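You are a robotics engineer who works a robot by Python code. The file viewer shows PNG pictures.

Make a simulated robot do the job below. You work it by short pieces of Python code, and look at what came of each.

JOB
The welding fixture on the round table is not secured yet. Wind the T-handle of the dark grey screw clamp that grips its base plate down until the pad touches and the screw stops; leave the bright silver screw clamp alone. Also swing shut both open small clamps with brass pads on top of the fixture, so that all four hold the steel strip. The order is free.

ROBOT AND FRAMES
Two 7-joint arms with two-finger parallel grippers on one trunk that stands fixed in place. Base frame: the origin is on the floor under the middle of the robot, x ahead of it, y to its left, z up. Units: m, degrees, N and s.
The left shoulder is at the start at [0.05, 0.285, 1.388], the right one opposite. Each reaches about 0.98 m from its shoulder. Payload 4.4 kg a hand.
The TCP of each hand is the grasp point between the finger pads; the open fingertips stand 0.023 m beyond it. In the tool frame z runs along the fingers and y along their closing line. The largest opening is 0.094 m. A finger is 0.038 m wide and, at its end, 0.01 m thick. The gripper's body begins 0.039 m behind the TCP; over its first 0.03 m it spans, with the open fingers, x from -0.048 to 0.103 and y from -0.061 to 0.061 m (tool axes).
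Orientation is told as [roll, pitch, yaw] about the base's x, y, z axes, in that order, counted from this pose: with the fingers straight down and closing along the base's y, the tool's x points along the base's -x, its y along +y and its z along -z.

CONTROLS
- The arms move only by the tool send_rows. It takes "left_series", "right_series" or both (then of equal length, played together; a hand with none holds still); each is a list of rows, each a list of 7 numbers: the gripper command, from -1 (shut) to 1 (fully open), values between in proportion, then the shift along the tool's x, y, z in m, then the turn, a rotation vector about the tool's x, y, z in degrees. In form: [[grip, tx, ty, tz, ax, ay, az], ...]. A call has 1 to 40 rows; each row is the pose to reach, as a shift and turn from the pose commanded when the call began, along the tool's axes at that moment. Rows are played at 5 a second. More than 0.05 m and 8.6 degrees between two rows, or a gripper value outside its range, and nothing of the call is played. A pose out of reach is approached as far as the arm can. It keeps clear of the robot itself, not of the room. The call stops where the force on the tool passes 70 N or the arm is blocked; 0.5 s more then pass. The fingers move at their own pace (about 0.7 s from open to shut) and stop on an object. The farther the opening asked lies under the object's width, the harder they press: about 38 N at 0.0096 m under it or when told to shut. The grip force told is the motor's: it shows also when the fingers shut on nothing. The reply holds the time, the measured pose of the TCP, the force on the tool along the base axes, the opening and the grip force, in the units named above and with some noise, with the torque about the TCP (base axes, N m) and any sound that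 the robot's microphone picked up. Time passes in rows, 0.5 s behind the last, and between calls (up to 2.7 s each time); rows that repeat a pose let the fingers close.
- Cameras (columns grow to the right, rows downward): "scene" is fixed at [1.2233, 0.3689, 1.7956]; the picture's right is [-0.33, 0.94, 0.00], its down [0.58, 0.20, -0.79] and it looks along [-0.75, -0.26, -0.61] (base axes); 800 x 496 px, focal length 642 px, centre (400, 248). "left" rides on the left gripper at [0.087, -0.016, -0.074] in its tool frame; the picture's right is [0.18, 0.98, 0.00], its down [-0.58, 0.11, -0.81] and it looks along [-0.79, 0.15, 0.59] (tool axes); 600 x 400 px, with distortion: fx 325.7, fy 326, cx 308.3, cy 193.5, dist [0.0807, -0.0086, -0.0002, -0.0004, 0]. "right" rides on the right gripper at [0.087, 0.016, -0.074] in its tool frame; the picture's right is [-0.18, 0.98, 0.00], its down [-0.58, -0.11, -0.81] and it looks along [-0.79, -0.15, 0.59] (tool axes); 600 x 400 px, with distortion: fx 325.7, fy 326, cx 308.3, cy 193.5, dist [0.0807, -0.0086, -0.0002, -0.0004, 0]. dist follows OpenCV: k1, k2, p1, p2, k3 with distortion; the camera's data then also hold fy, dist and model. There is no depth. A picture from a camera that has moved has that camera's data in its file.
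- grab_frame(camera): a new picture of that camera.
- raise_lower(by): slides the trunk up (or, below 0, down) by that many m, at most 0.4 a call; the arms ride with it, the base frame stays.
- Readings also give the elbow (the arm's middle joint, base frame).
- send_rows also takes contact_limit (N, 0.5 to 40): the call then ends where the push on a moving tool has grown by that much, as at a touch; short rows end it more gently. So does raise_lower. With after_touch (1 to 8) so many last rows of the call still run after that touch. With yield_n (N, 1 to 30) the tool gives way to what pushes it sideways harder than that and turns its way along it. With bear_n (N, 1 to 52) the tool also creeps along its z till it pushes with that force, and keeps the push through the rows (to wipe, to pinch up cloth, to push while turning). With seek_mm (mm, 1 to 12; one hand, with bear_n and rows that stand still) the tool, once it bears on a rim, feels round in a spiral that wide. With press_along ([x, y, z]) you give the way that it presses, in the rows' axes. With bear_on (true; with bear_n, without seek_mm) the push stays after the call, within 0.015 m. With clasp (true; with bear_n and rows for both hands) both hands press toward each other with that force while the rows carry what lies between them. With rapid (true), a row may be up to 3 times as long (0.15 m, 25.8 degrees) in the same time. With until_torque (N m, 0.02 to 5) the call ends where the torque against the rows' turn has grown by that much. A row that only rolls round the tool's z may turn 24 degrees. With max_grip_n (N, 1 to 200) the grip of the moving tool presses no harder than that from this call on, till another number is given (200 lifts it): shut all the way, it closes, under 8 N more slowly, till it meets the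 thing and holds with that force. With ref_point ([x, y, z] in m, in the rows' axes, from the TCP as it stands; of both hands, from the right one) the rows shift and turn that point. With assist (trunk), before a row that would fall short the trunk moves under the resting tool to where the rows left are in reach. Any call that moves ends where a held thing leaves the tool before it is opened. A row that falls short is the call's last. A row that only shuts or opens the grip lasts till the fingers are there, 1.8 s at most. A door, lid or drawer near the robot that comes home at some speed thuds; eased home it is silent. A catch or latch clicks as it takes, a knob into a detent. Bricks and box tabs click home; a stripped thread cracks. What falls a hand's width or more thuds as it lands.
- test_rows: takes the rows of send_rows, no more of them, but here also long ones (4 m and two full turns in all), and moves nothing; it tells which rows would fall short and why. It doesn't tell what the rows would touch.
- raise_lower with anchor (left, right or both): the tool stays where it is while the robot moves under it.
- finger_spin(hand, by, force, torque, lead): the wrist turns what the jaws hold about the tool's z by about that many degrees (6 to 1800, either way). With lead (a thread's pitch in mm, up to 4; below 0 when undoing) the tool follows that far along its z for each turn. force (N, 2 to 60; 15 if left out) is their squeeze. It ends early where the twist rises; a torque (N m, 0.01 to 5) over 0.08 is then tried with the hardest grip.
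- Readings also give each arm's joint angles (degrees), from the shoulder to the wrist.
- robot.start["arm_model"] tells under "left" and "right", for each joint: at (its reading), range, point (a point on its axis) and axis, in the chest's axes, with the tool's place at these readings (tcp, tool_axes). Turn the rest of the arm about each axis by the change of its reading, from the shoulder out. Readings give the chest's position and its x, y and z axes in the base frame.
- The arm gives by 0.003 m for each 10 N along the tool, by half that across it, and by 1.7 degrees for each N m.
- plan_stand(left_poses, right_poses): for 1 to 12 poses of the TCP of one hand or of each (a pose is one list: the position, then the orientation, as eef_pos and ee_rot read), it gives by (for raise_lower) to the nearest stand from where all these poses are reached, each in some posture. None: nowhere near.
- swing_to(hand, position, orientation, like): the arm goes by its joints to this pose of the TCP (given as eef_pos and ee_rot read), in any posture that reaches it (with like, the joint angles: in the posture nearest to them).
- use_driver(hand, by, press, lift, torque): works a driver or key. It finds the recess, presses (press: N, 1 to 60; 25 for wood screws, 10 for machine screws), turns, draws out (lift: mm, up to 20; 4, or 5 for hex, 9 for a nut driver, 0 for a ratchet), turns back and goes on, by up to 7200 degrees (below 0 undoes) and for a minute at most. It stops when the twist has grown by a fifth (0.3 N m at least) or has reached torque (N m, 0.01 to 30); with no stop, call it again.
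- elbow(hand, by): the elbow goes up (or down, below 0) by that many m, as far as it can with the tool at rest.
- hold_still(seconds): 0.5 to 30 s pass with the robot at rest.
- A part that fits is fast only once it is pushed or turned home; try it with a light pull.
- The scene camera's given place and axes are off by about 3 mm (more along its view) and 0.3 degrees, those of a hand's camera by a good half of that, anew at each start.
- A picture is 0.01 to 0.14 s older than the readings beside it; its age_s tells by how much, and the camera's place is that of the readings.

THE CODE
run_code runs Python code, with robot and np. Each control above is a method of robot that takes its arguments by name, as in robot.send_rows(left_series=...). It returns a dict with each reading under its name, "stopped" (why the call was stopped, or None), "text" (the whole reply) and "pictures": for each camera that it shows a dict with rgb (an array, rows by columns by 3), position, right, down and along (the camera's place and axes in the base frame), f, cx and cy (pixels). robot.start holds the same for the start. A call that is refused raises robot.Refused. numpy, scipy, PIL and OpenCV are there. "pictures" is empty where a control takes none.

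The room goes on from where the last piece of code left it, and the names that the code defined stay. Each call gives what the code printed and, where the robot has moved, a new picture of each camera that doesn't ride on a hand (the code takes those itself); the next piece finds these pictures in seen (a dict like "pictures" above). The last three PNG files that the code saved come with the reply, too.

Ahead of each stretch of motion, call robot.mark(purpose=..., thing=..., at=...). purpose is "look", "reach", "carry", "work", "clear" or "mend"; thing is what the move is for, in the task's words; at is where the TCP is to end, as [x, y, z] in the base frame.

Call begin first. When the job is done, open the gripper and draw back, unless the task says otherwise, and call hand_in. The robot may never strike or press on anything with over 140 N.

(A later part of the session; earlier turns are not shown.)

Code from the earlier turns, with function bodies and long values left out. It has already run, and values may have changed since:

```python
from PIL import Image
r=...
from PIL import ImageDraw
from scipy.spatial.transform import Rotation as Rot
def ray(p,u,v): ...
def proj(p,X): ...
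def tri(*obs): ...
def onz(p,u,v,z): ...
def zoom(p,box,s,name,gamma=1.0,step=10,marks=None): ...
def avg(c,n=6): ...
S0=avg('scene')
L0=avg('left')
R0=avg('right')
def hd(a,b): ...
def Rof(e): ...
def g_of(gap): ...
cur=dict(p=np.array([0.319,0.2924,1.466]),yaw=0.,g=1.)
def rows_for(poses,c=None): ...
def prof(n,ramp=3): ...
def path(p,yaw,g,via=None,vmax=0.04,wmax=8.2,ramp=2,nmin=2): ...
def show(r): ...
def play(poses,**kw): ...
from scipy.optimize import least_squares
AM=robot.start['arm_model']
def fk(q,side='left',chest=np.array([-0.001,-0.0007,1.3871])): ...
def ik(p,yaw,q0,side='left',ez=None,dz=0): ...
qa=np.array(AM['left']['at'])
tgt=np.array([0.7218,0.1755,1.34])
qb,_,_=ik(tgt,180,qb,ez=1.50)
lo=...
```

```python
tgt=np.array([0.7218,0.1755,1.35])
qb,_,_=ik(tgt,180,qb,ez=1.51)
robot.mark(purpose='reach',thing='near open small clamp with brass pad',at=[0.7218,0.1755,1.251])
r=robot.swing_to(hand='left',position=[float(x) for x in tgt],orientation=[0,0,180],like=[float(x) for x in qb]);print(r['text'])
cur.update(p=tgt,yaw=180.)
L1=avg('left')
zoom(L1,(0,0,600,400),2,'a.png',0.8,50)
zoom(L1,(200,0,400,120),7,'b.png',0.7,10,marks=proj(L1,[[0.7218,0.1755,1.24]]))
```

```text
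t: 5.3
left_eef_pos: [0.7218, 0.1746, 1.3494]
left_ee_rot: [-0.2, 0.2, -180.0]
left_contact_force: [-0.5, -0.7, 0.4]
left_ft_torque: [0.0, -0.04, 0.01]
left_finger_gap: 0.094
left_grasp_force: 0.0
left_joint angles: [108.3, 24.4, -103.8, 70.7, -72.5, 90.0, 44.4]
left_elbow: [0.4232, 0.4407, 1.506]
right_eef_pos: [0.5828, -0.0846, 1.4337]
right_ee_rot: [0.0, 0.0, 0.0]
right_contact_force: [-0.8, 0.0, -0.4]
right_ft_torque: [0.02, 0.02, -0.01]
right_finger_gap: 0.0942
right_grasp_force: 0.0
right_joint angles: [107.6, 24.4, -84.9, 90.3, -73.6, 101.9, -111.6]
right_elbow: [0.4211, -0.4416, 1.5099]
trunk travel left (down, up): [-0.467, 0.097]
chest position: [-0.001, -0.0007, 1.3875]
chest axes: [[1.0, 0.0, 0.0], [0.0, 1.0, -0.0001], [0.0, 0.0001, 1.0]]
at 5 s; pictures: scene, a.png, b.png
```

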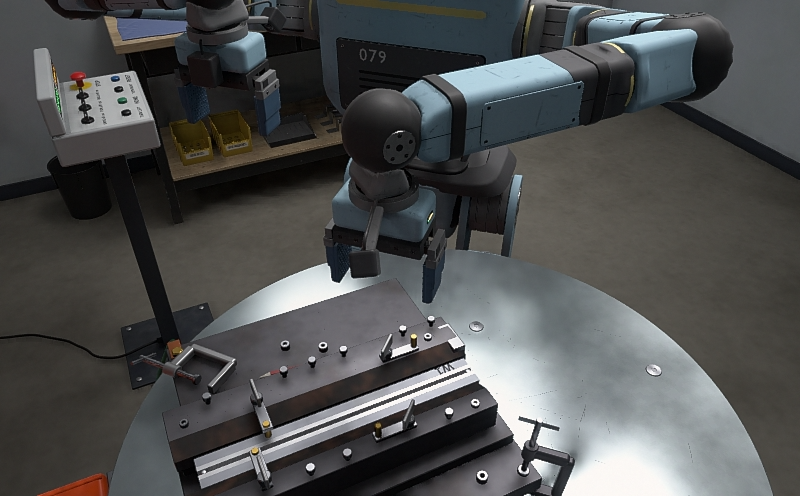

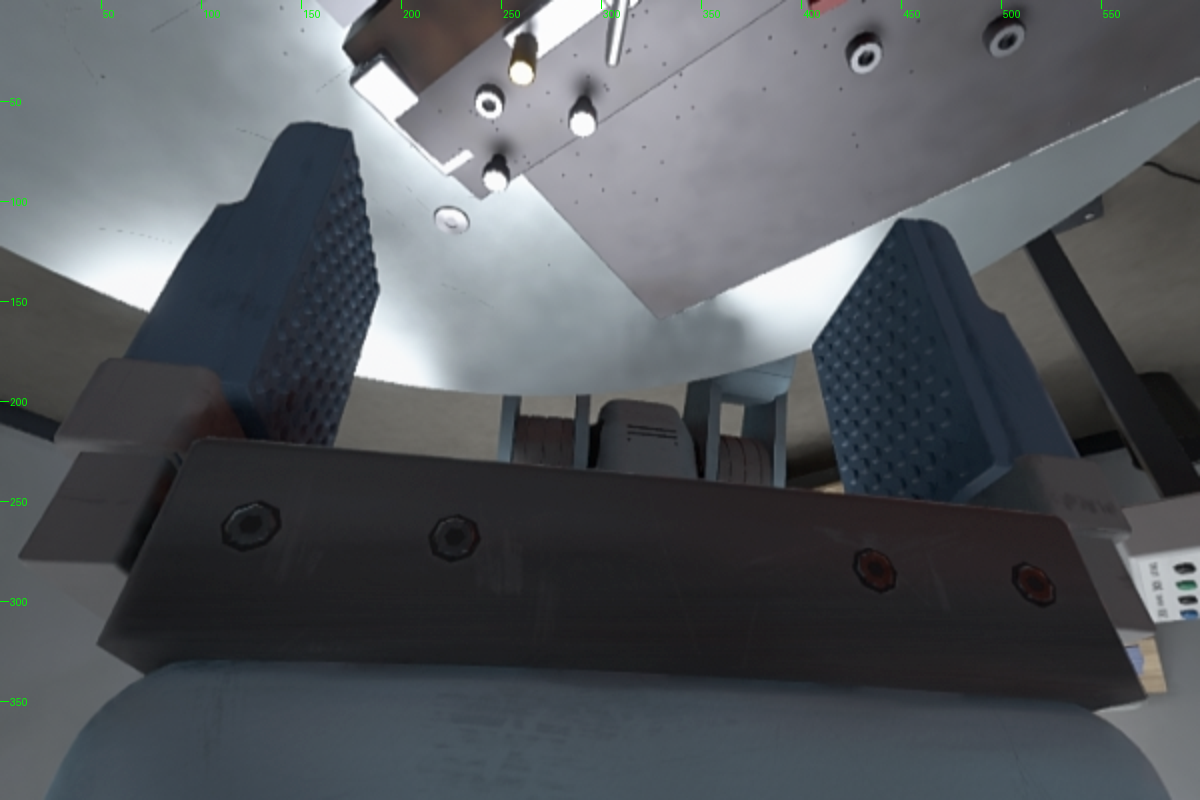

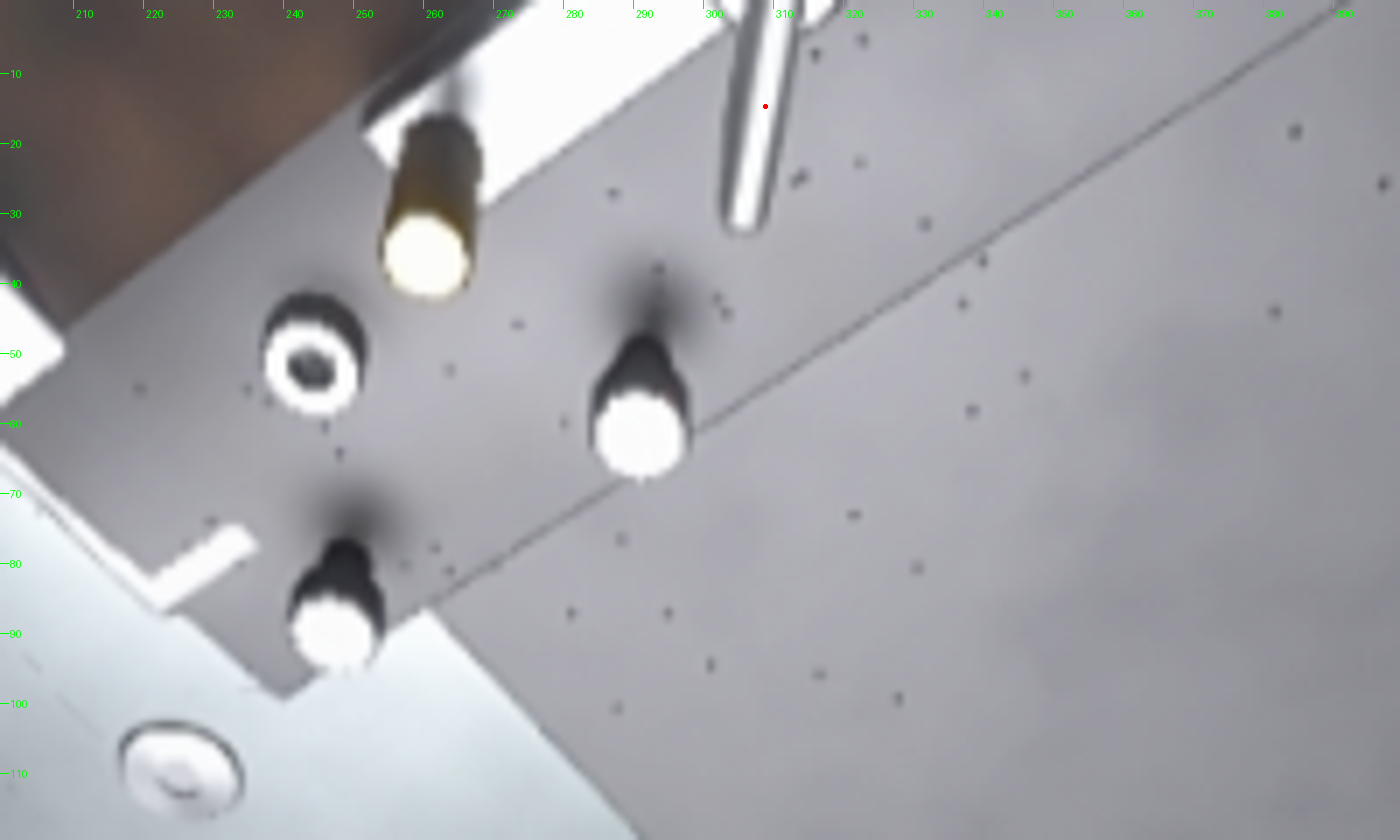

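```python
r=play(path([0.7218,0.1757,1.280],180,g_of(0.034),vmax=0.025));show(r)
L2=avg('left')
zoom(L2,(0,0,600,400),2,'a.png',0.8,50)
zoom(L2,(210,10,390,160),7,'b.png',0.9,10,marks=proj(L2,[[0.7218,0.1755,1.24]]))
```

```text
t 6.4 stopped None {'eef_pos': [0.7216, 0.1771, 1.2775], 'ee_rot': [-0.2, 0.2, -180.0], 'contact_force': [-0.1, 1.1, -0.4], 'ft_torque': [0.01, -0.01, -0.04], 'finger_gap': 0.0344, 'grasp_force': 0.1, 'joint angles': [103.4, 25.4, -105.3, 73.4, -75.8, 84.7, 45.7], 'elbow': [0.4237, 0.4498, 1.4704]}
at 6 s; pictures: scene, a.png, b.png
```

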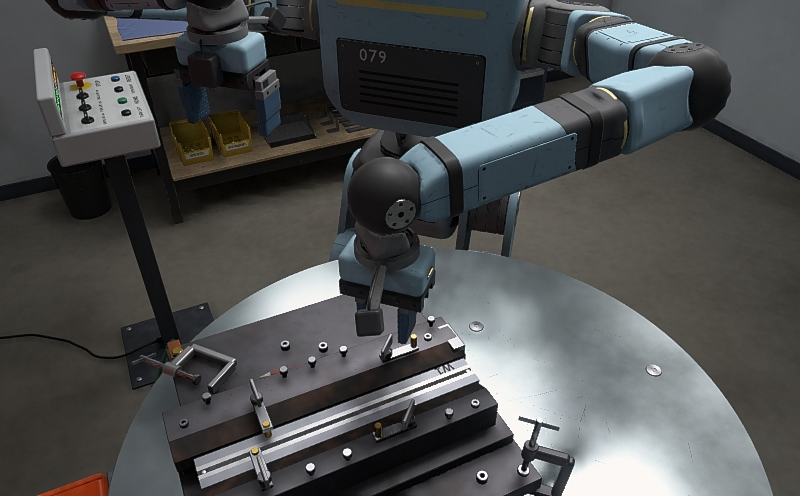

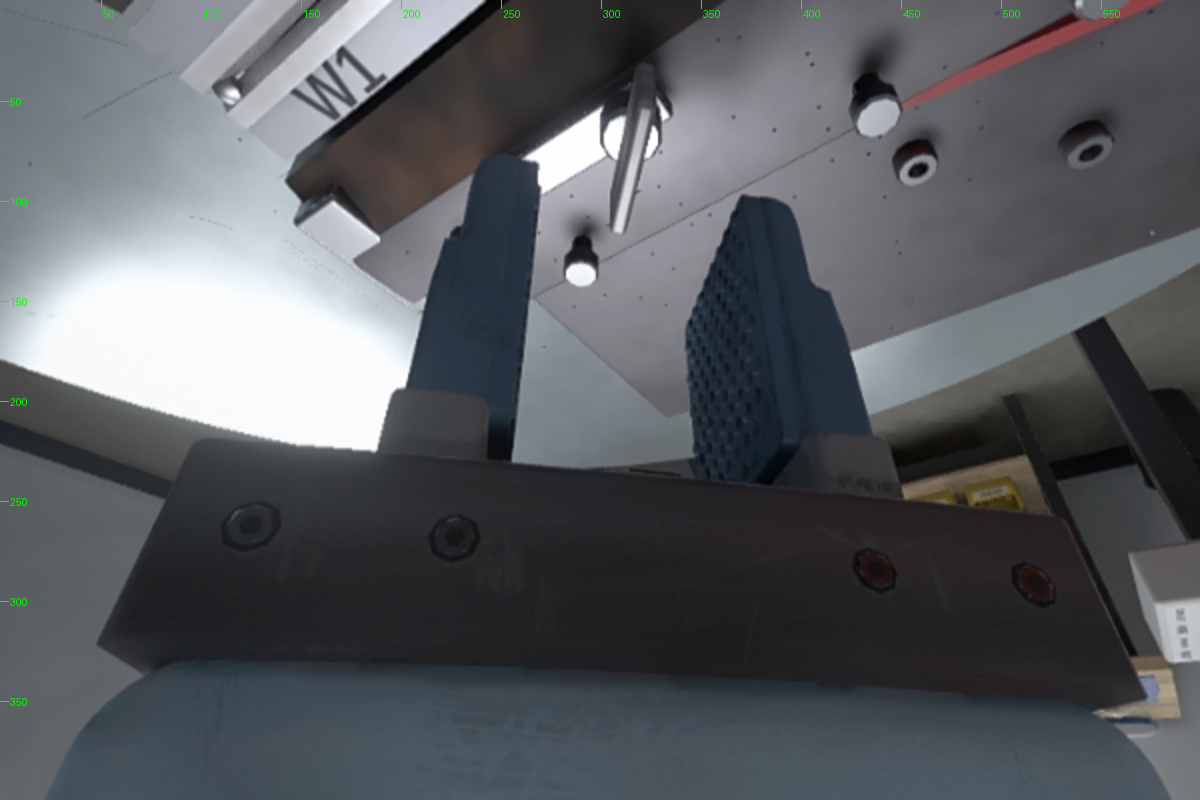

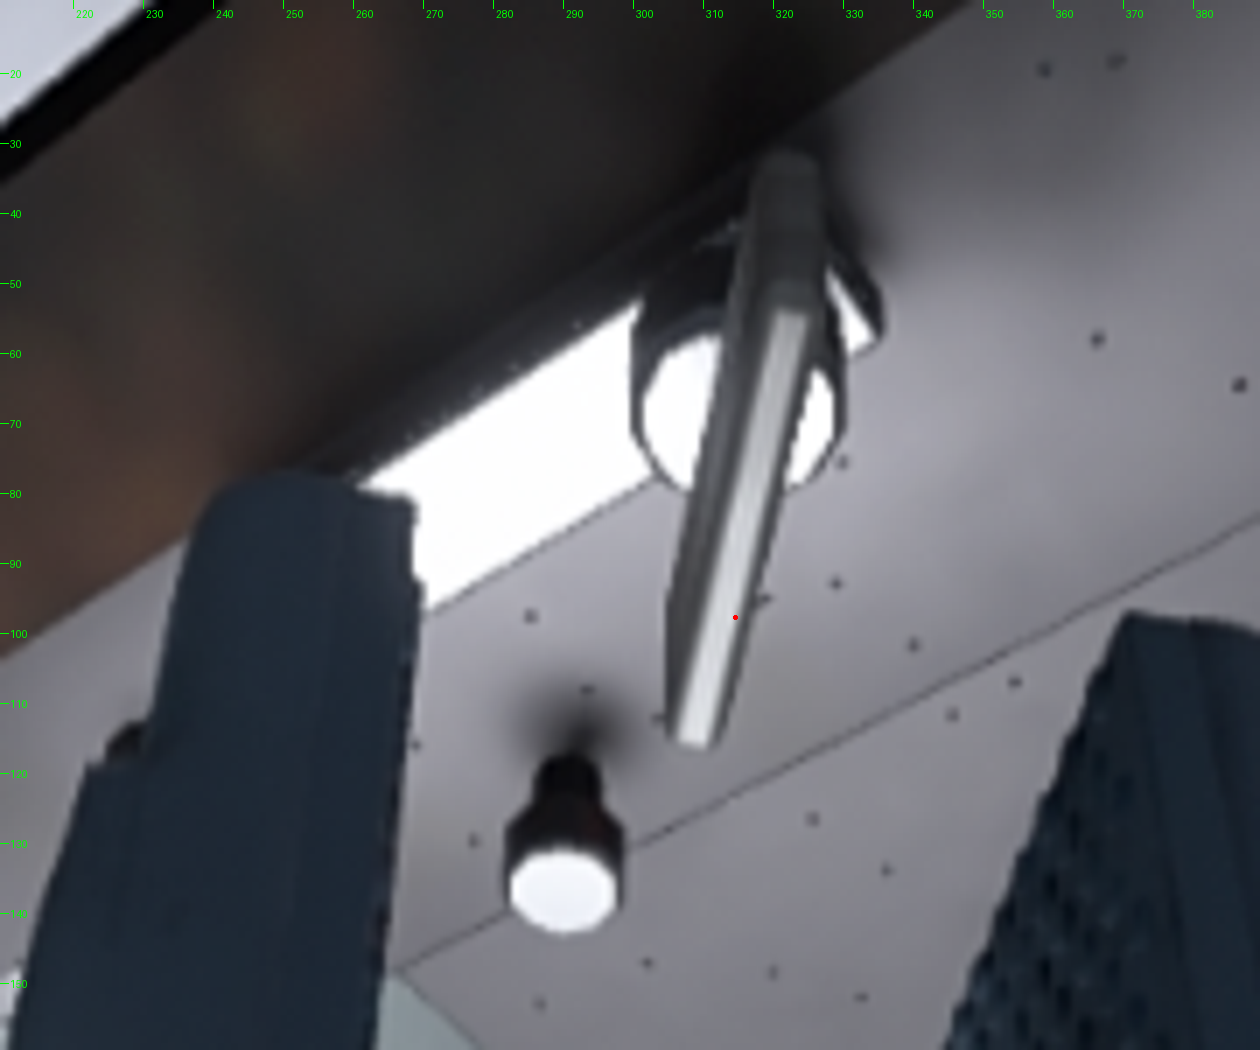

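```python
r=robot.grab_frame(camera='left');print(r['text'])
L2b=avg('left');print(L2['position'],L2b['position'],L2['along'],L2b['along'],L1['position'])
print('bolt2',tri((L1,291,61.5),(L2,290,136.7)),tri((L1,291,61.5),(L2,290,136.7),(L0,200.3,188.8)),tri((L1,291,61.5),(L2,290,136.7),(L0,200.3,188.8),(S0,402,327.3)))
print('fin near top',tri((L1,305.7,32.3),(L2,308.4,116)),tri((L1,305.7,32.3),(L2,308.4,116),(S0,390.5,333.5)),tri((L1,305.7,32.3),(L2,308.4,116),(S0,390.5,333.5),(L0,197,207)))
print('brass',tri((L1,260.3,36),(S0,413.2,335.7)),tri((L1,260.3,36),(L0,213,202)))
print('socket',tri((L1,244,52),(S0,427.3,335.3)),tri((L1,244,52),(L0,221,186.5)))
for z in(1.234,1.236,1.238,1.24): print(z,hd(onz(L2,308.4,116,z),onz(L2,322.7,54,z)),onz(L1,305.7,32.3,z))
for z in(1.22,1.222,1.224,1.226): print(z,onz(L2,315,69,z))
zoom(L2b,(210,10,390,160),7,'b.png',0.6,10)
```

```text
taken
[0.8067 0.1938 1.3539] [0.8067 0.1938 1.3539] [-0.7912 -0.1467 -0.5936] [-0.7912 -0.1467 -0.5936] [0.8087 0.1918 1.4262]
bolt2 (array([0.684 , 0.1808, 1.2253]), [0.0004, 0.0004]) (array([0.6801, 0.1811, 1.2201]), [0.0011, 0.0009, 0.0014]) (array([0.6792, 0.1808, 1.2214]), [0.0021, 0.0007, 0.0021, 0.0033])
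fin near top (array([0.7126, 0.176 , 1.2408]), [0.0004, 0.0004]) (array([0.7151, 0.177 , 1.246 ]), [0.001, 0.0014, 0.0018]) (array([0.7091, 0.1762, 1.2377]), [0.002, 0.0007, 0.003, 0.0024])
brass (array([0.7046, 0.2019, 1.2414]), [0.0016, 0.0016]) (array([0.6996, 0.2022, 1.2298]), [0.0009, 0.0009])
socket (array([0.6812, 0.2126, 1.2228]), [0.0019, 0.0019]) (array([0.677 , 0.2131, 1.2129]), [0.0008, 0.0008])
1.234 (0.2, 0.0309, array([0.7223, 0.1754, 1.234 ])) [0.7091 0.175  1.234 ]
1.236 (0.2, 0.0303, array([0.7236, 0.1758, 1.236 ])) [0.7102 0.1752 1.236 ]
1.238 (0.2, 0.0299, array([0.725, 0.176, 1.238])) [0.7112 0.1753 1.238 ]
1.24 (0.2, 0.0293, array([0.7264, 0.1764, 1.24  ])) [0.7123 0.1755 1.24  ]
1.22 [0.7221 0.1752 1.22  ]
1.222 [0.7233 0.1755 1.222 ]
1.224 [0.7246 0.1758 1.224 ]
1.226 [0.7258 0.1761 1.226 ]
at 6 s; pictures: b.png
```

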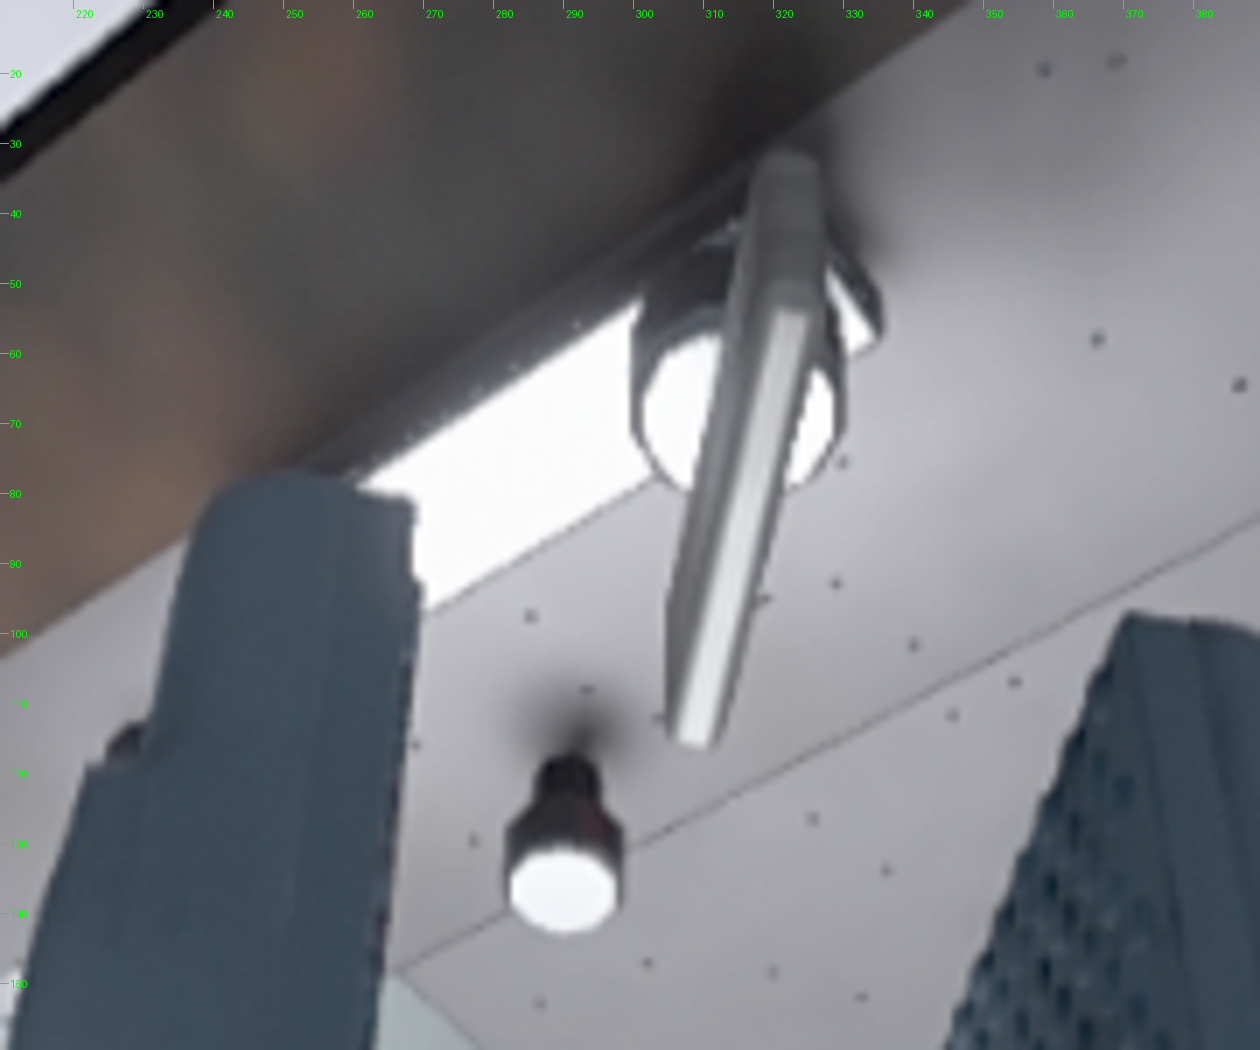

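```python
V={'S0':(S0,'s'),'L0':(L0,'l'),'L1':(L1,'l'),'L2':(L2,'l'),'R0':(R0,'r')}
OB={'bolt2':dict(L1=(291,61.5),L2=(290,136.7),L0=(200.3,188.8),S0=(402,327.3)),
'bolt1':dict(L1=(247.2,90),L0=(217.7,179.3),S0=(430.5,317.5)),
'sock':dict(L1=(244,52),S0=(427.3,335.3),L0=(221,186.7)),
'brassA':dict(L1=(260.3,36),S0=(413.2,335.7),L0=(213,202.3)),
'finAn':dict(L1=(305.7,32.3),L2=(308.4,116),S0=(390.5,333.5)),
'finAf':dict(L2=(322.7,54),S0=(381.8,350)),
'bolt3':dict(L2=(439,58.5),S0=(343,349)),
'sockfar':dict(S0=(474.8,401.8),L0=(266.6,217.5)),
'boltfar':dict(S0=(448.5,410),L0=(253.4,225.7)),
'brassB':dict(S0=(377,424),R0=(597,142)),
'ps1':dict(S0=(322.8,345.5),L1=(432.5,27.5),L2=(458.5,84)),
'ps2':dict(S0=(284.7,343.8),L1=(502.5,19.5),L2=(545,74.5)),
'corner':dict(S0=(395.7,278.5),L1=(329,158.5),L2=(334,207.5)),
}
def corr(p,e):
    B=np.stack([p['right'],p['down'],p['along']],1);U,_,Vt=np.linalg.svd(B);B=U@Vt
    B2=B@Rot.from_rotvec(e[3:6]).as_matrix()
    q=dict(p);q['position']=p['position']+B@e[:3];q['right'],q['down'],q['along']=B2.T
    return q
def BA():
    names=list(OB);X0=np.array([tri(*[(V[k][0],*uv) for k,uv in OB[n].items()])[0] for n in names])
    sg=np.r_[[.003,.003,.005],[np.radians(.3)]*3,[.0017,.0017,.003],[np.radians(.17)]*3,[.0017,.0017,.003],[np.radians(.17)]*3]
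    def f(x):
        e=x[:18]*sg;E=dict(s=e[:6],l=e[6:12],r=e[12:]);X=X0+x[18:].reshape(-1,3)*1e-3
        C={k:corr(p,E[c]) for k,(p,c) in V.items()}
        out=list(x[:18])
        for n,Xn in zip(names,X):
            for k,uv in OB[n].items(): out+=list((proj(C[k],Xn)-uv)/0.5)
        return np.array(out)
    s=least_squares(f,np.zeros(18+X0.size),loss='soft_l1',f_scale=2)
    e=s.x[:18]*sg;E=dict(s=e[:6],l=e[6:12],r=e[12:]);X=X0+s.x[18:].reshape(-1,3)*1e-3
    for c in E:print(c,(E[c][:3]*1e3).round(1),np.degrees(E[c][3:]).round(2))
    sd=np.sqrt(np.diag(np.linalg.inv(s.jac.T@s.jac)))[18:].reshape(-1,3)
    for n,Xn,d in zip(names,X,sd):print(n,Xn.round(4),d.round(1),{k:list((proj(corr(V[k][0],E[V[k][1]]),Xn)-uv).round(1).tolist()) for k,uv in OB[n].items()})
    return E,dict(zip(names,X))
E,XX=BA()
def patches(name,items,h=12,s=8):
    W=2*h*s;n=len(items);cols=8;im=Image.new('RGB',(cols*W,((n-1)//cols+1)*W))
    for i,(lab,p,uv) in enumerate(items):
        x0,y0=int(round(uv[0]))-h,int(round(uv[1]))-h
        a=(255*(p['rgb']/255.)**0.8).astype(np.uint8)
        t=Image.fromarray(a).crop((x0,y0,x0+2*h,y0+2*h)).resize((W,W),Image.BICUBIC);d=ImageDraw.Draw(t)
        X,Y=(uv[0]-x0+.5)*s,(uv[1]-y0+.5)*s;d.ellipse([X-2,Y-2,X+2,Y+2],fill=(255,0,0));d.text((2,2),lab+' %.1f %.1f'%tuple(uv),fill=(0,255,0))
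        im.paste(t,((i%cols)*W,(i//cols)*W))
    im.save(name)
patches('a.png',[(n+' '+k,V[k][0],uv) for n in OB for k,uv in OB[n].items()]+[('ps1 R0',R0,proj(R0,XX['ps1'])),('ps2 R0',R0,proj(R0,XX['ps2']))])
```

```text
s [0.3 1.1 2.6] [-0.09 -0.04 -0.04]
l [0.3 0.5 0.2] [-0.36 -0.25 -0.26]
r [ 0.5 -0.2 -1.5] [ 0.02  0.06 -0.01]
bolt2 [0.6812 0.1812 1.2251] [0.9 0.5 2.1] {'L1': [-0.2, -0.0], 'L2': [0.3, 0.0], 'L0': [-0.0, 0.1], 'S0': [0.3, 0.1]}
bolt1 [0.652  0.2092 1.2241] [0.8 0.5 2.2] {'L1': [0.1, 0.1], 'L0': [-0.0, 0.1], 'S0': [0.2, 0.3]}
sock [0.6777 0.2127 1.2186] [0.9 0.5 2.2] {'L1': [-0.0, -0.0], 'S0': [-0.1, -0.1], 'L0': [0.1, -0.1]}
brassA [0.7004 0.2017 1.2358] [1.  0.6 2.2] {'L1': [-0.1, 0.0], 'S0': [-0.0, 0.1], 'L0': [-0.1, -0.0]}
finAn [0.7102 0.1763 1.2404] [1.3 0.6 2.2] {'L1': [-0.4, -0.0], 'L2': [0.3, 0.0], 'S0': [0.1, 0.0]}
finAf [0.7417 0.1771 1.2437] [2.  0.8 3.3] {'L2': [0.0, -0.0], 'S0': [0.1, -0.0]}
bolt3 [0.7348 0.1233 1.2202] [2.  1.5 3.4] {'L2': [-0.1, -0.1], 'S0': [-0.3, -0.4]}
sockfar [0.7588 0.2939 1.2188] [1.4 0.9 2.3] {'S0': [-0.2, -0.0], 'L0': [0.3, 0.0]}
boltfar [0.7839 0.2706 1.2247] [1.4 0.9 2.3] {'S0': [0.1, 0.0], 'L0': [-0.1, 0.0]}
brassB [0.8322 0.2055 1.2319] [1.8 1.1 2.1] {'S0': [-0.1, 0.0], 'R0': [0.0, -0.0]}
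ps1 [0.6917 0.0729 1.1657] [1.7 1.4 3. ] {'S0': [0.3, -0.2], 'L1': [-0.5, 0.6], 'L2': [0.6, -0.6]}
ps2 [0.7051 0.0226 1.1638] [1.6 1.5 2.7] {'S0': [0.2, 0.3], 'L1': [-0.1, 0.2], 'L2': [0.2, -0.0]}
corner [0.5214 0.114  1.158 ] [4.  1.2 3.8] {'S0': [-0.5, -0.2], 'L1': [0.0, 0.0], 'L2': [-0.4, -0.1]}
at 6 s; pictures: a.png
```

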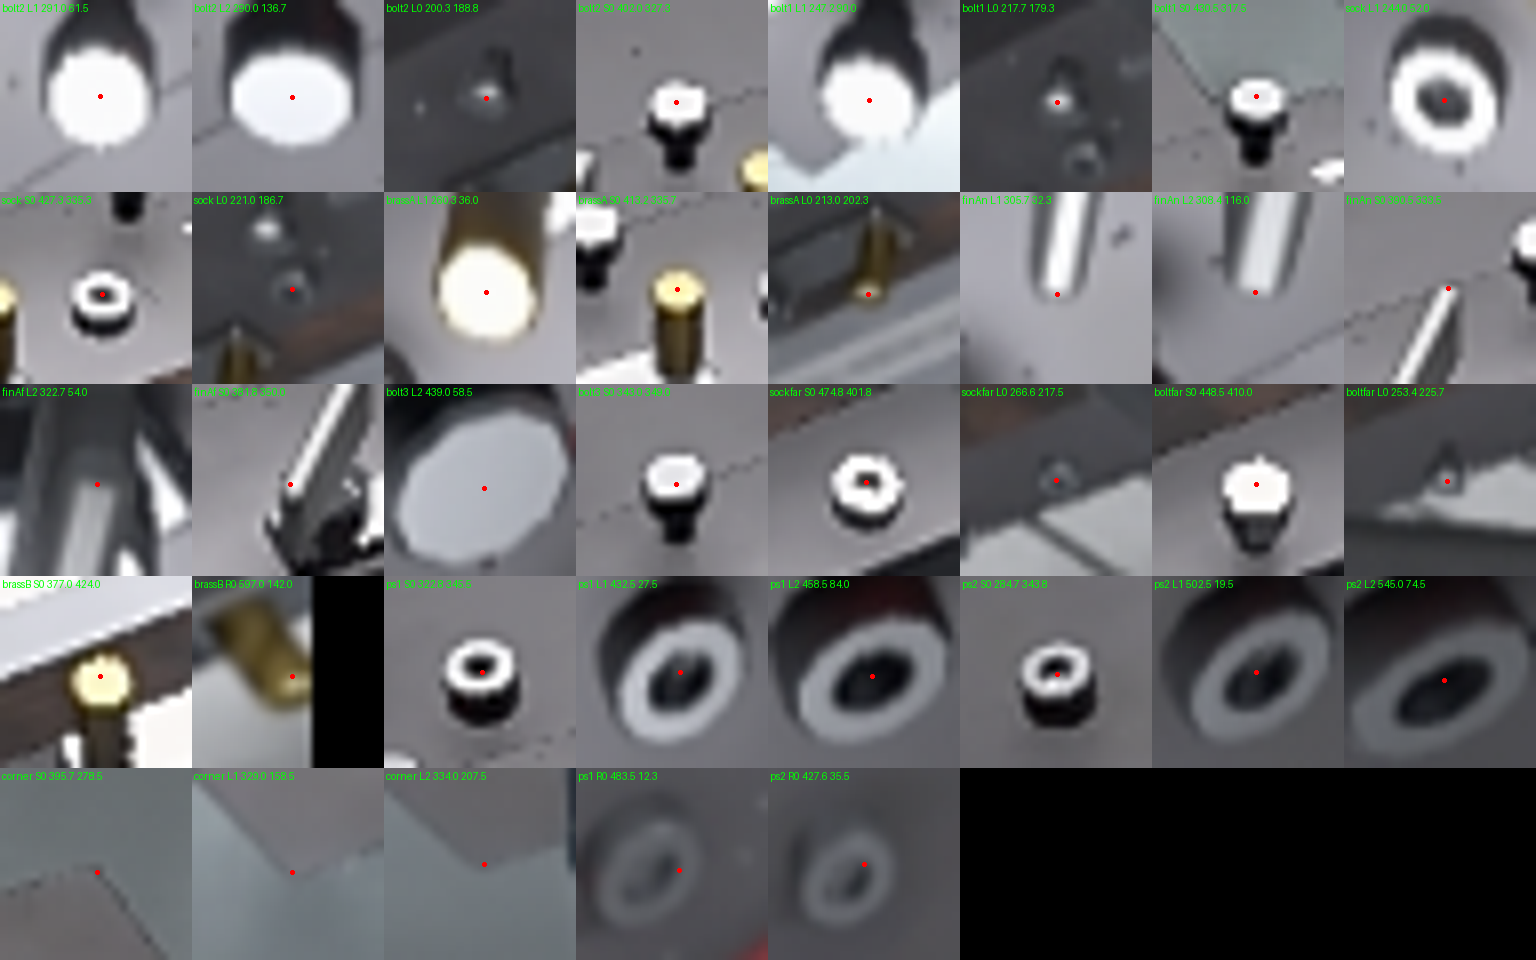

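```python
OB['ps1']['R0']=(479.8,12.8);OB['ps2']['R0']=(425.4,37.6);OB['bolt3']['L2']=(438.7,57.7);OB['bolt3']['S0']=(342.9,348.2);OB['ps1']['S0']=(322.8,345.1);OB['ps2']['S0']=(284.7,343.3)
E,XX=BA()
cl=lambda p:corr(p,E['l']);cs=lambda p:corr(p,E['s'])
zf=XX['finAn'][2]
hA=hd(onz(cl(L2),308.4,116,zf),onz(cl(L2),322.7,54,zf));print(hA,onz(cl(L2),315,69,zf-.014))
pA=hA[2].copy();assert abs(zf-1.24)<.003
goal=np.array([pA[0],pA[1]-0.0005,zf-0.011+0.023+0.001])
ps=path(goal,180,g_of(0.016),vmax=0.006,ramp=1);ps=[(g_of(0.016),p,y) for g,p,y in ps]
r=play(ps+[ps[-1]],contact_limit=6);show(r);print(goal)
L3=avg('left')
zoom(L3,(0,0,600,400),2,'a.png',0.7,50)
zoom(L3,(220,40,400,190),7,'b.png',0.7,10,marks=proj(cl(L3),[pA]))
```

```text
s [0.5 1.3 2. ] [-0.08 -0.09 -0.19]
l [ 0.5  0.6 -0.4] [-0.37 -0.26 -0.23]
r [ 1.1 -0.4 -1.2] [0.04 0.06 0.04]
bolt2 [0.6814 0.1811 1.2252] [0.9 0.5 1.9] {'L1': [-0.2, 0.0], 'L2': [0.3, -0.1], 'L0': [-0.1, 0.1], 'S0': [0.3, 0.0]}
bolt1 [0.6521 0.2091 1.2241] [0.8 0.5 2. ] {'L1': [0.1, 0.1], 'L0': [-0.1, 0.1], 'S0': [0.2, 0.3]}
sock [0.6778 0.2126 1.2186] [0.8 0.5 2. ] {'L1': [-0.1, -0.0], 'S0': [-0.1, -0.1], 'L0': [0.0, -0.1]}
brassA [0.7005 0.2016 1.2357] [0.9 0.6 2. ] {'L1': [-0.1, 0.0], 'S0': [-0.1, 0.0], 'L0': [-0.1, -0.0]}
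finAn [0.7104 0.1762 1.2406] [1.3 0.6 2. ] {'L1': [-0.4, 0.0], 'L2': [0.3, -0.1], 'S0': [0.0, -0.2]}
finAf [0.7413 0.1768 1.2429] [2.  0.8 3.1] {'L2': [-0.0, 0.0], 'S0': [-0.0, 0.0]}
bolt3 [0.7363 0.1242 1.2222] [1.8 1.4 3. ] {'L2': [0.0, 0.0], 'S0': [0.0, 0.0]}
sockfar [0.7589 0.294  1.219 ] [1.3 0.9 2.1] {'S0': [-0.2, -0.0], 'L0': [0.3, 0.0]}
boltfar [0.7841 0.2707 1.2248] [1.4 0.9 2.1] {'S0': [0.0, 0.0], 'L0': [-0.0, 0.0]}
brassB [0.8324 0.2059 1.2318] [1.5 1.  1.9] {'S0': [0.0, -0.0], 'R0': [-0.0, 0.0]}
ps1 [0.6912 0.0719 1.1647] [1.2 0.9 1.9] {'S0': [0.0, -0.0], 'L1': [-0.5, 0.8], 'L2': [0.4, -0.6], 'R0': [-0.0, 0.1]}
ps2 [0.7055 0.0225 1.1644] [1.2 1.1 2. ] {'S0': [0.1, 0.3], 'L1': [-0.1, 0.2], 'L2': [0.3, -0.0], 'R0': [0.1, -0.2]}
corner [0.5224 0.1141 1.1589] [4.  1.2 3.6] {'S0': [-0.4, -0.3], 'L1': [0.0, -0.1], 'L2': [-0.3, -0.1]}
(0.2, 0.0297, array([0.7252, 0.1764, 1.2406])) [0.7245 0.1762 1.2266]
t 8.1 stopped None {'eef_pos': [0.7262, 0.1751, 1.2525], 'ee_rot': [-0.2, 0.2, -180.0], 'contact_force': [-0.4, 0.5, 0.3], 'ft_torque': [0.03, -0.04, 0.01], 'finger_gap': 0.0163, 'grasp_force': 0.0, 'joint angles': [101.5, 24.8, -105.8, 72.6, -76.9, 82.9, 45.5], 'elbow': [0.432, 0.4444, 1.4616]}
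[0.7252     0.1759     1.25355472]
at 8 s; pictures: scene, a.png, b.png
```

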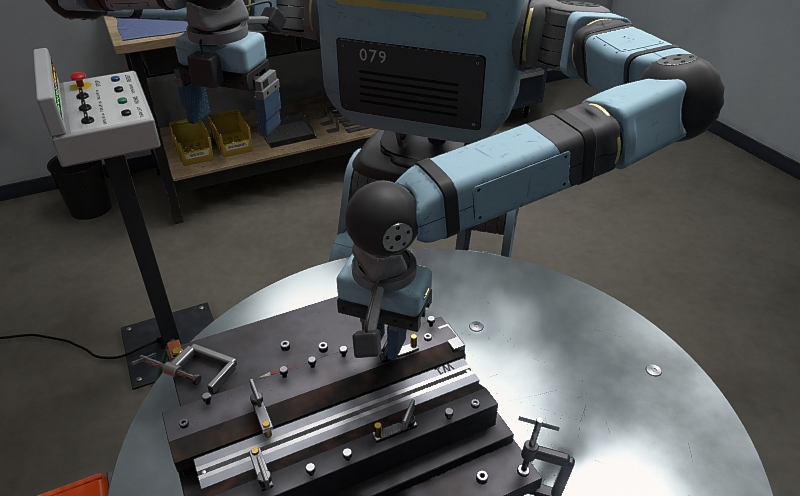

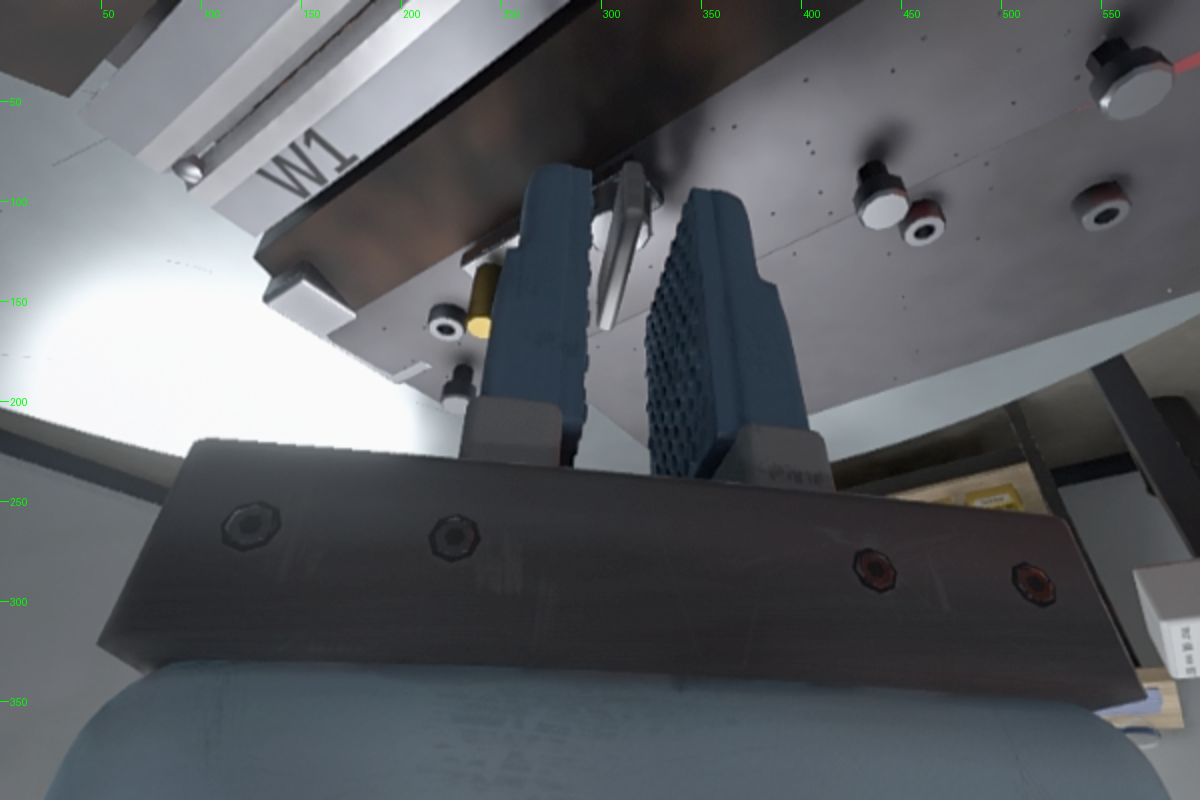

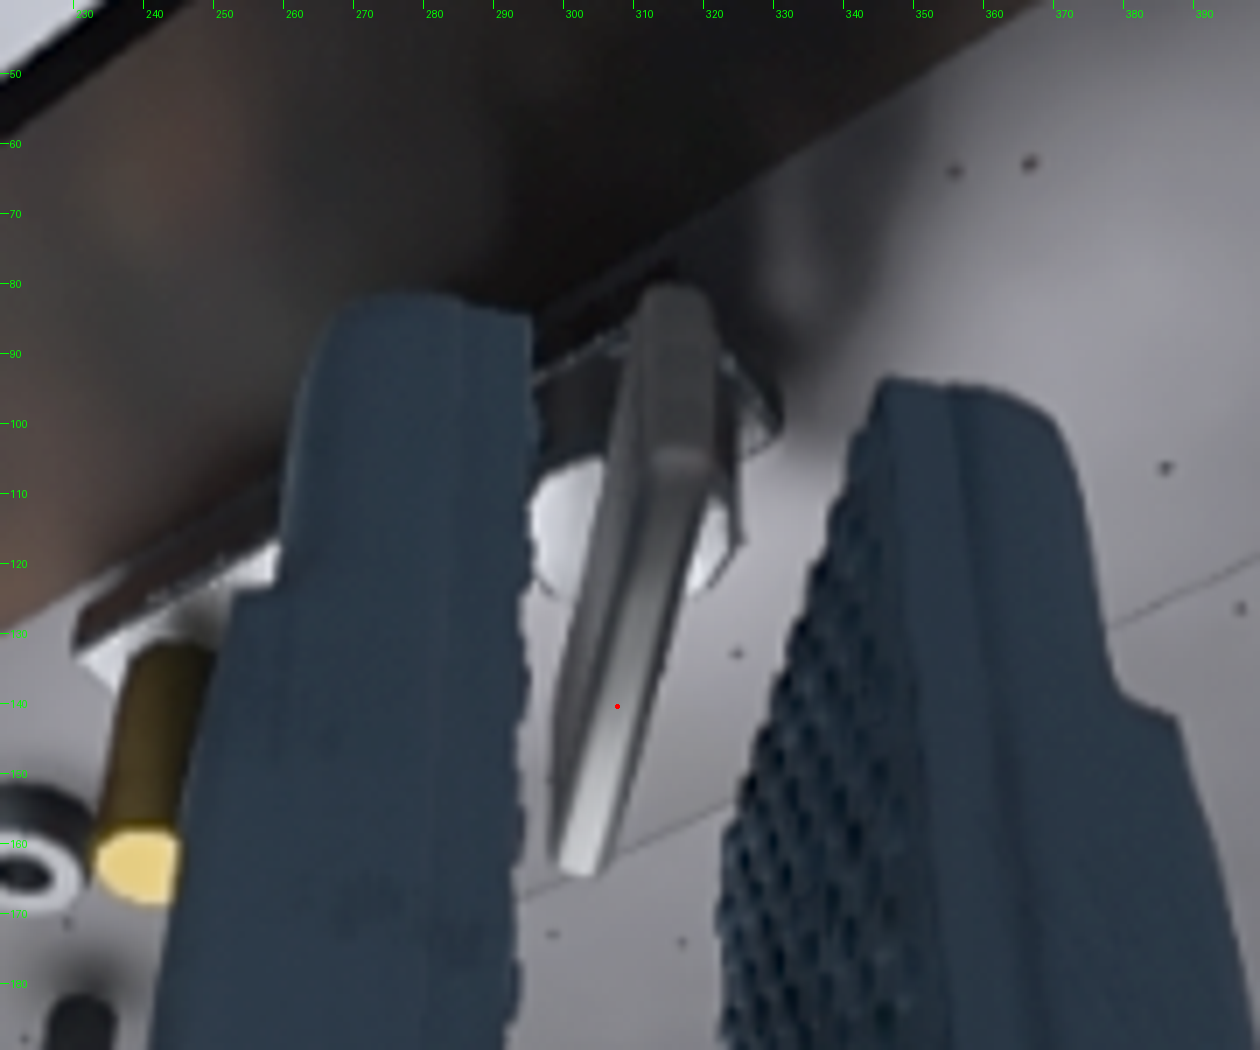

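```python
V['L3']=(L3,'l')
OB['finAn']['L3']=(302,164.5);OB['brassA']['L3']=(239.5,163.2);OB['sock']['L3']=(222.6,164.2);OB['bolt3']['L3']=(441.5,105.5);OB['ps1']['L3']=(461.5,115.3);OB['ps2']['L3']=(552.5,107)
E,XX=BA()
zf=XX['finAn'][2]
print(hd(onz(cl(L2),308.4,116,zf),onz(cl(L2),322.7,54,zf)),onz(cl(L3),302,164.5,zf))
print('hub',tri((cl(L2),315,69),(cl(L3),309.4,116)))
Rm=Rof(r['left_ee_rot']);pm=np.array(r['left_eef_pos'])
print(proj(cl(L3),[pm+Rm@np.array([x,y,.023]) for x in(.019,-.019) for y in(-.008,.008)]))
patches('a.png',[(n+' '+k,V[k][0],uv) for n in OB for k,uv in OB[n].items() if k=='L3'],h=16,s=6)
```

```text
s [0.6 1.9 1.2] [-0.07 -0.1  -0.15]
l [ 0.9  0.3 -1.1] [-0.37 -0.27 -0.29]
r [ 1.3 -0.  -0.7] [0.02 0.06 0.06]
bolt2 [0.6818 0.1809 1.2248] [0.8 0.5 1.8] {'L1': [-0.2, 0.2], 'L2': [0.2, -0.2], 'L0': [-0.1, 0.1], 'S0': [0.3, -0.0]}
bolt1 [0.6524 0.209  1.2237] [0.8 0.5 1.8] {'L1': [0.1, 0.1], 'L0': [-0.1, 0.1], 'S0': [0.3, 0.3]}
sock [0.6781 0.2125 1.218 ] [0.8 0.5 1.7] {'L1': [0.2, -0.1], 'S0': [-0.2, -0.0], 'L0': [0.0, -0.2], 'L3': [-0.2, 0.1]}
brassA [0.7009 0.2018 1.2351] [0.9 0.6 1.7] {'L1': [-0.4, -0.2], 'S0': [0.1, 0.2], 'L0': [0.0, -0.1], 'L3': [0.3, 0.2]}
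finAn [0.7105 0.1758 1.2395] [1.1 0.6 1.8] {'L1': [-0.2, 0.3], 'L2': [0.4, -0.5], 'S0': [-0.1, -0.0], 'L3': [-0.2, 0.3]}
finAf [0.7417 0.1765 1.2423] [1.9 0.8 3. ] {'L2': [-0.0, 0.0], 'S0': [-0.1, 0.0]}
bolt3 [0.7375 0.1244 1.2229] [1.4 1.  2.2] {'L2': [-0.0, 0.0], 'S0': [-0.0, -0.1], 'L3': [0.0, -0.0]}
sockfar [0.7594 0.294  1.2185] [1.3 0.9 1.9] {'S0': [-0.1, -0.0], 'L0': [0.3, 0.0]}
boltfar [0.7846 0.2707 1.2243] [1.3 0.9 1.9] {'S0': [0.1, 0.0], 'L0': [-0.1, 0.0]}
brassB [0.8333 0.206  1.232 ] [1.4 1.  1.8] {'S0': [0.0, -0.0], 'R0': [-0.0, 0.0]}
ps1 [0.692 0.072 1.165] [1.1 0.9 1.8] {'S0': [0.1, -0.1], 'L1': [-0.6, 1.0], 'L2': [0.2, -0.4], 'R0': [0.0, 0.1], 'L3': [0.2, -0.3]}
ps2 [0.7063 0.0226 1.1645] [1.1 1.  1.8] {'S0': [0.2, 0.3], 'L1': [-0.2, 0.3], 'L2': [-0.0, 0.1], 'R0': [0.1, -0.2], 'L3': [0.4, -0.2]}
corner [0.5231 0.114  1.159 ] [4.  1.2 3.6] {'S0': [-0.5, -0.4], 'L1': [0.0, -0.1], 'L2': [-0.4, -0.2]}
(0.2, 0.03, array([0.7251, 0.176 , 1.2395])) [0.7106 0.1758 1.2395]
hub (array([0.7238, 0.1755, 1.2245]), [0.0002, 0.0002])
[[298.38855203  74.42714686]
 [343.30537018  82.07957051]
 [284.67465194 149.90439806]
 [320.18347662 154.71550229]]
at 8 s; pictures: a.png
```

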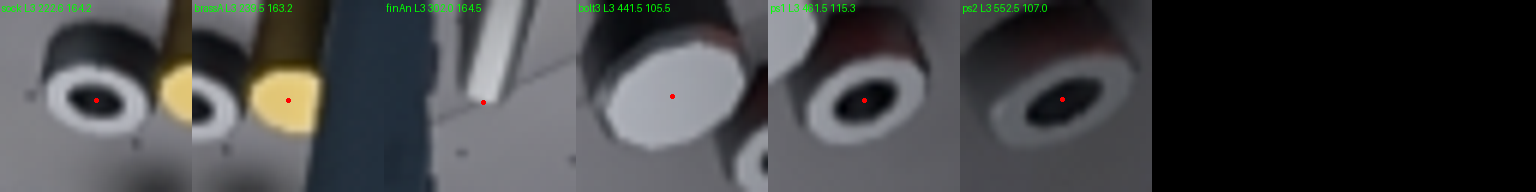

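```python
robot.mark(purpose='work',thing='near open small clamp with brass pad',at=[0.725,0.176,1.253])
pa=np.array([0.7248,0.176,1.253])
r=play([(-1,pa,180)]*3);show(r)
r=play(path(pa,130,-1,wmax=7,ramp=1),until_torque=0.5);print(r['text'])
L4=avg('left',3)
zoom(L4,(0,0,600,400),2,'a.png',0.7,50)
```

```text
t 9.1 stopped None {'eef_pos': [0.7253, 0.1755, 1.2535], 'ee_rot': [-0.2, 0.2, -180.0], 'contact_force': [3.2, 0.4, 2.8], 'mean force': [3.04, 1.14, 2.15], 'ft_torque': [-0.01, 0.05, -0.01], 'finger_gap': 0.004, 'grasp_force': 38.1, 'joint angles': [101.5, 24.9, -105.8, 72.6, -76.9, 82.9, 45.5], 'elbow': [0.4306, 0.4439, 1.4576]}
t: 11.2
left_eef_pos: [0.7259, 0.1752, 1.2546]
left_ee_rot: [-0.1, 0.2, 129.9]
left_contact_force: [3.4, 1.1, 2.8]
left_ft_torque: [-0.02, 0.05, 0.05]
left_finger_gap: 0.004
left_grasp_force: 37.8
left_joint angles: [100.2, 25.4, -103.4, 72.6, -78.7, 84.1, -4.4]
left_elbow: [0.4296, 0.4481, 1.4476]
right_eef_pos: [0.583, -0.0845, 1.4336]
right_ee_rot: [0.1, 0.0, 0.0]
right_contact_force: [0.0, -0.6, 0.2]
right_ft_torque: [0.01, 0.0, 0.0]
right_finger_gap: 0.0942
right_grasp_force: 0.1
right_joint angles: [107.7, 24.4, -84.9, 90.3, -73.5, 102.0, -111.6]
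right_elbow: [0.425, -0.4388, 1.5073]
left joints allow a turn about the tool's z of: [160.0, -180.0]
trunk travel left (down, up): [-0.467, 0.097]
chest position: [-0.0008, -0.0007, 1.3867]
chest axes: [[1.0, 0.0, -0.0002], [0.0, 1.0, 0.0], [0.0002, 0.0, 1.0]]
at 11 s; pictures: scene, a.png
```

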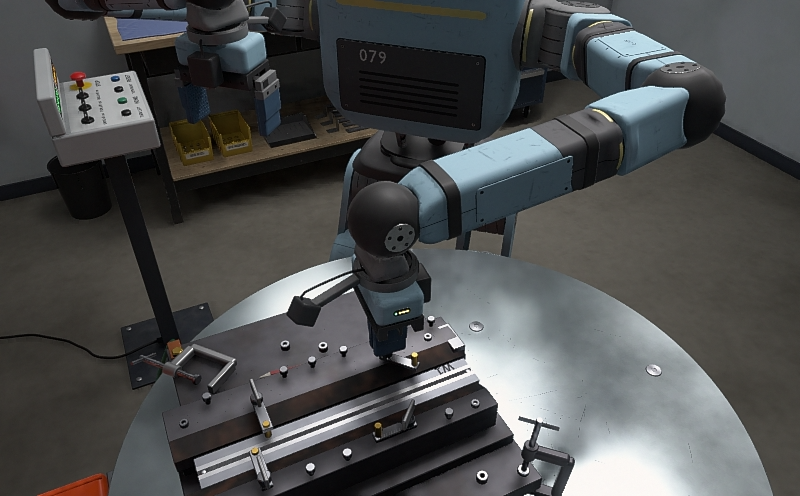

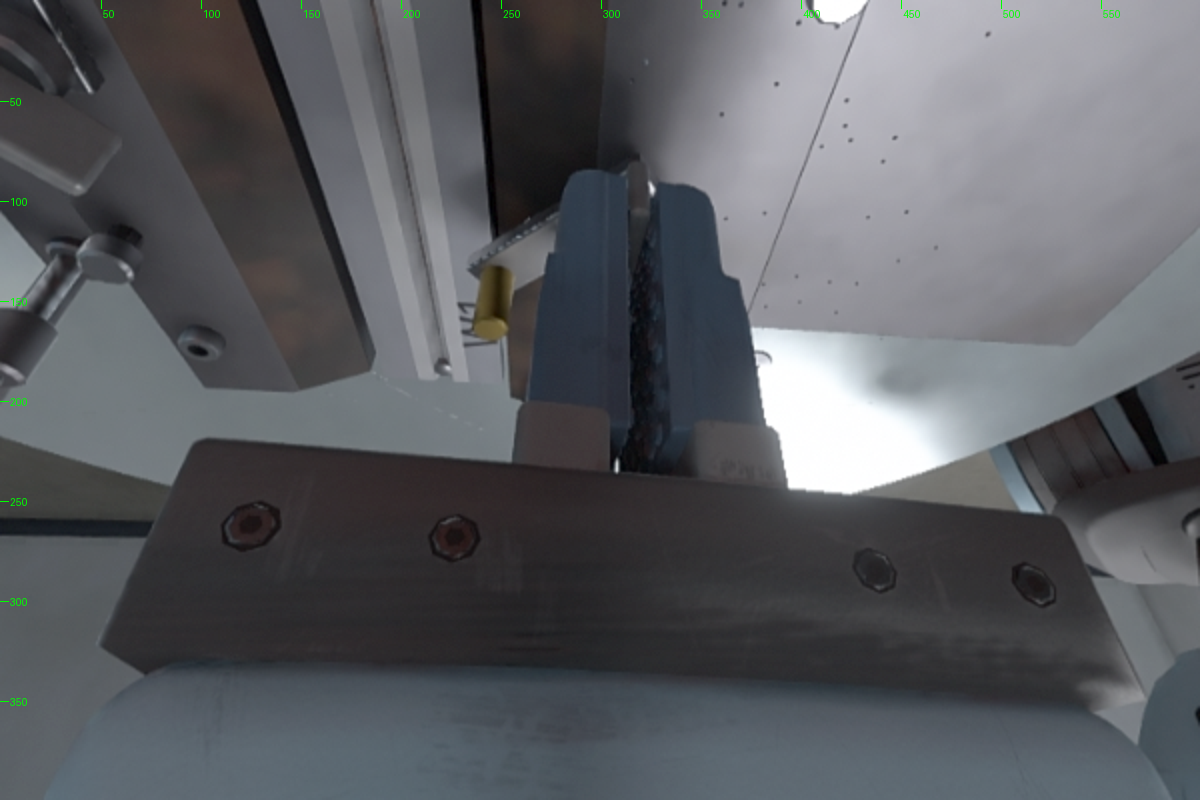

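```python
ys=[126,118,110,102,94,86,78,71,64,58,53,49,46,44,42.5]
r=play([(-1,pa,y) for y in ys],until_torque=0.5);print(r['text'])
L5=avg('left',3)
zoom(L5,(0,0,600,400),2,'a.png',0.7,50)
S1=avg('scene',3);zoom(S1,(360,310,480,450),7,'b.png',0.7)
```

```text
t: 14.8
left_eef_pos: [0.7284, 0.1764, 1.2542]
left_ee_rot: [-0.2, 0.1, 45.1]
left_contact_force: [2.1, -1.4, -0.7]
left_ft_torque: [0.05, 0.02, 0.08]
left_finger_gap: 0.004
left_grasp_force: 37.9
left_joint angles: [97.6, 25.8, -98.9, 72.4, -81.7, 86.5, -89.2]
left_elbow: [0.4335, 0.4502, 1.4361]
right_eef_pos: [0.5843, -0.0846, 1.4342]
right_ee_rot: [0.1, 0.0, 0.0]
right_contact_force: [-0.1, 0.7, 1.1]
right_ft_torque: [0.02, 0.0, -0.02]
right_finger_gap: 0.0942
right_grasp_force: 0.0
right_joint angles: [107.7, 24.4, -84.9, 90.3, -73.5, 102.0, -111.6]
right_elbow: [0.425, -0.4388, 1.5073]
left joints allow a turn about the tool's z of: [80.0, -260.0]
trunk travel left (down, up): [-0.467, 0.097]
chest position: [-0.0006, -0.0005, 1.3879]
chest axes: [[1.0, 0.0, -0.0008], [0.0, 1.0, 0.0002], [0.0008, -0.0002, 1.0]]
heard: click
stopped in row 15 (left hand): the torque grew by the amount asked; the commanded pose is now the measured one
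at 15 s; pictures: scene, a.png, b.png
```

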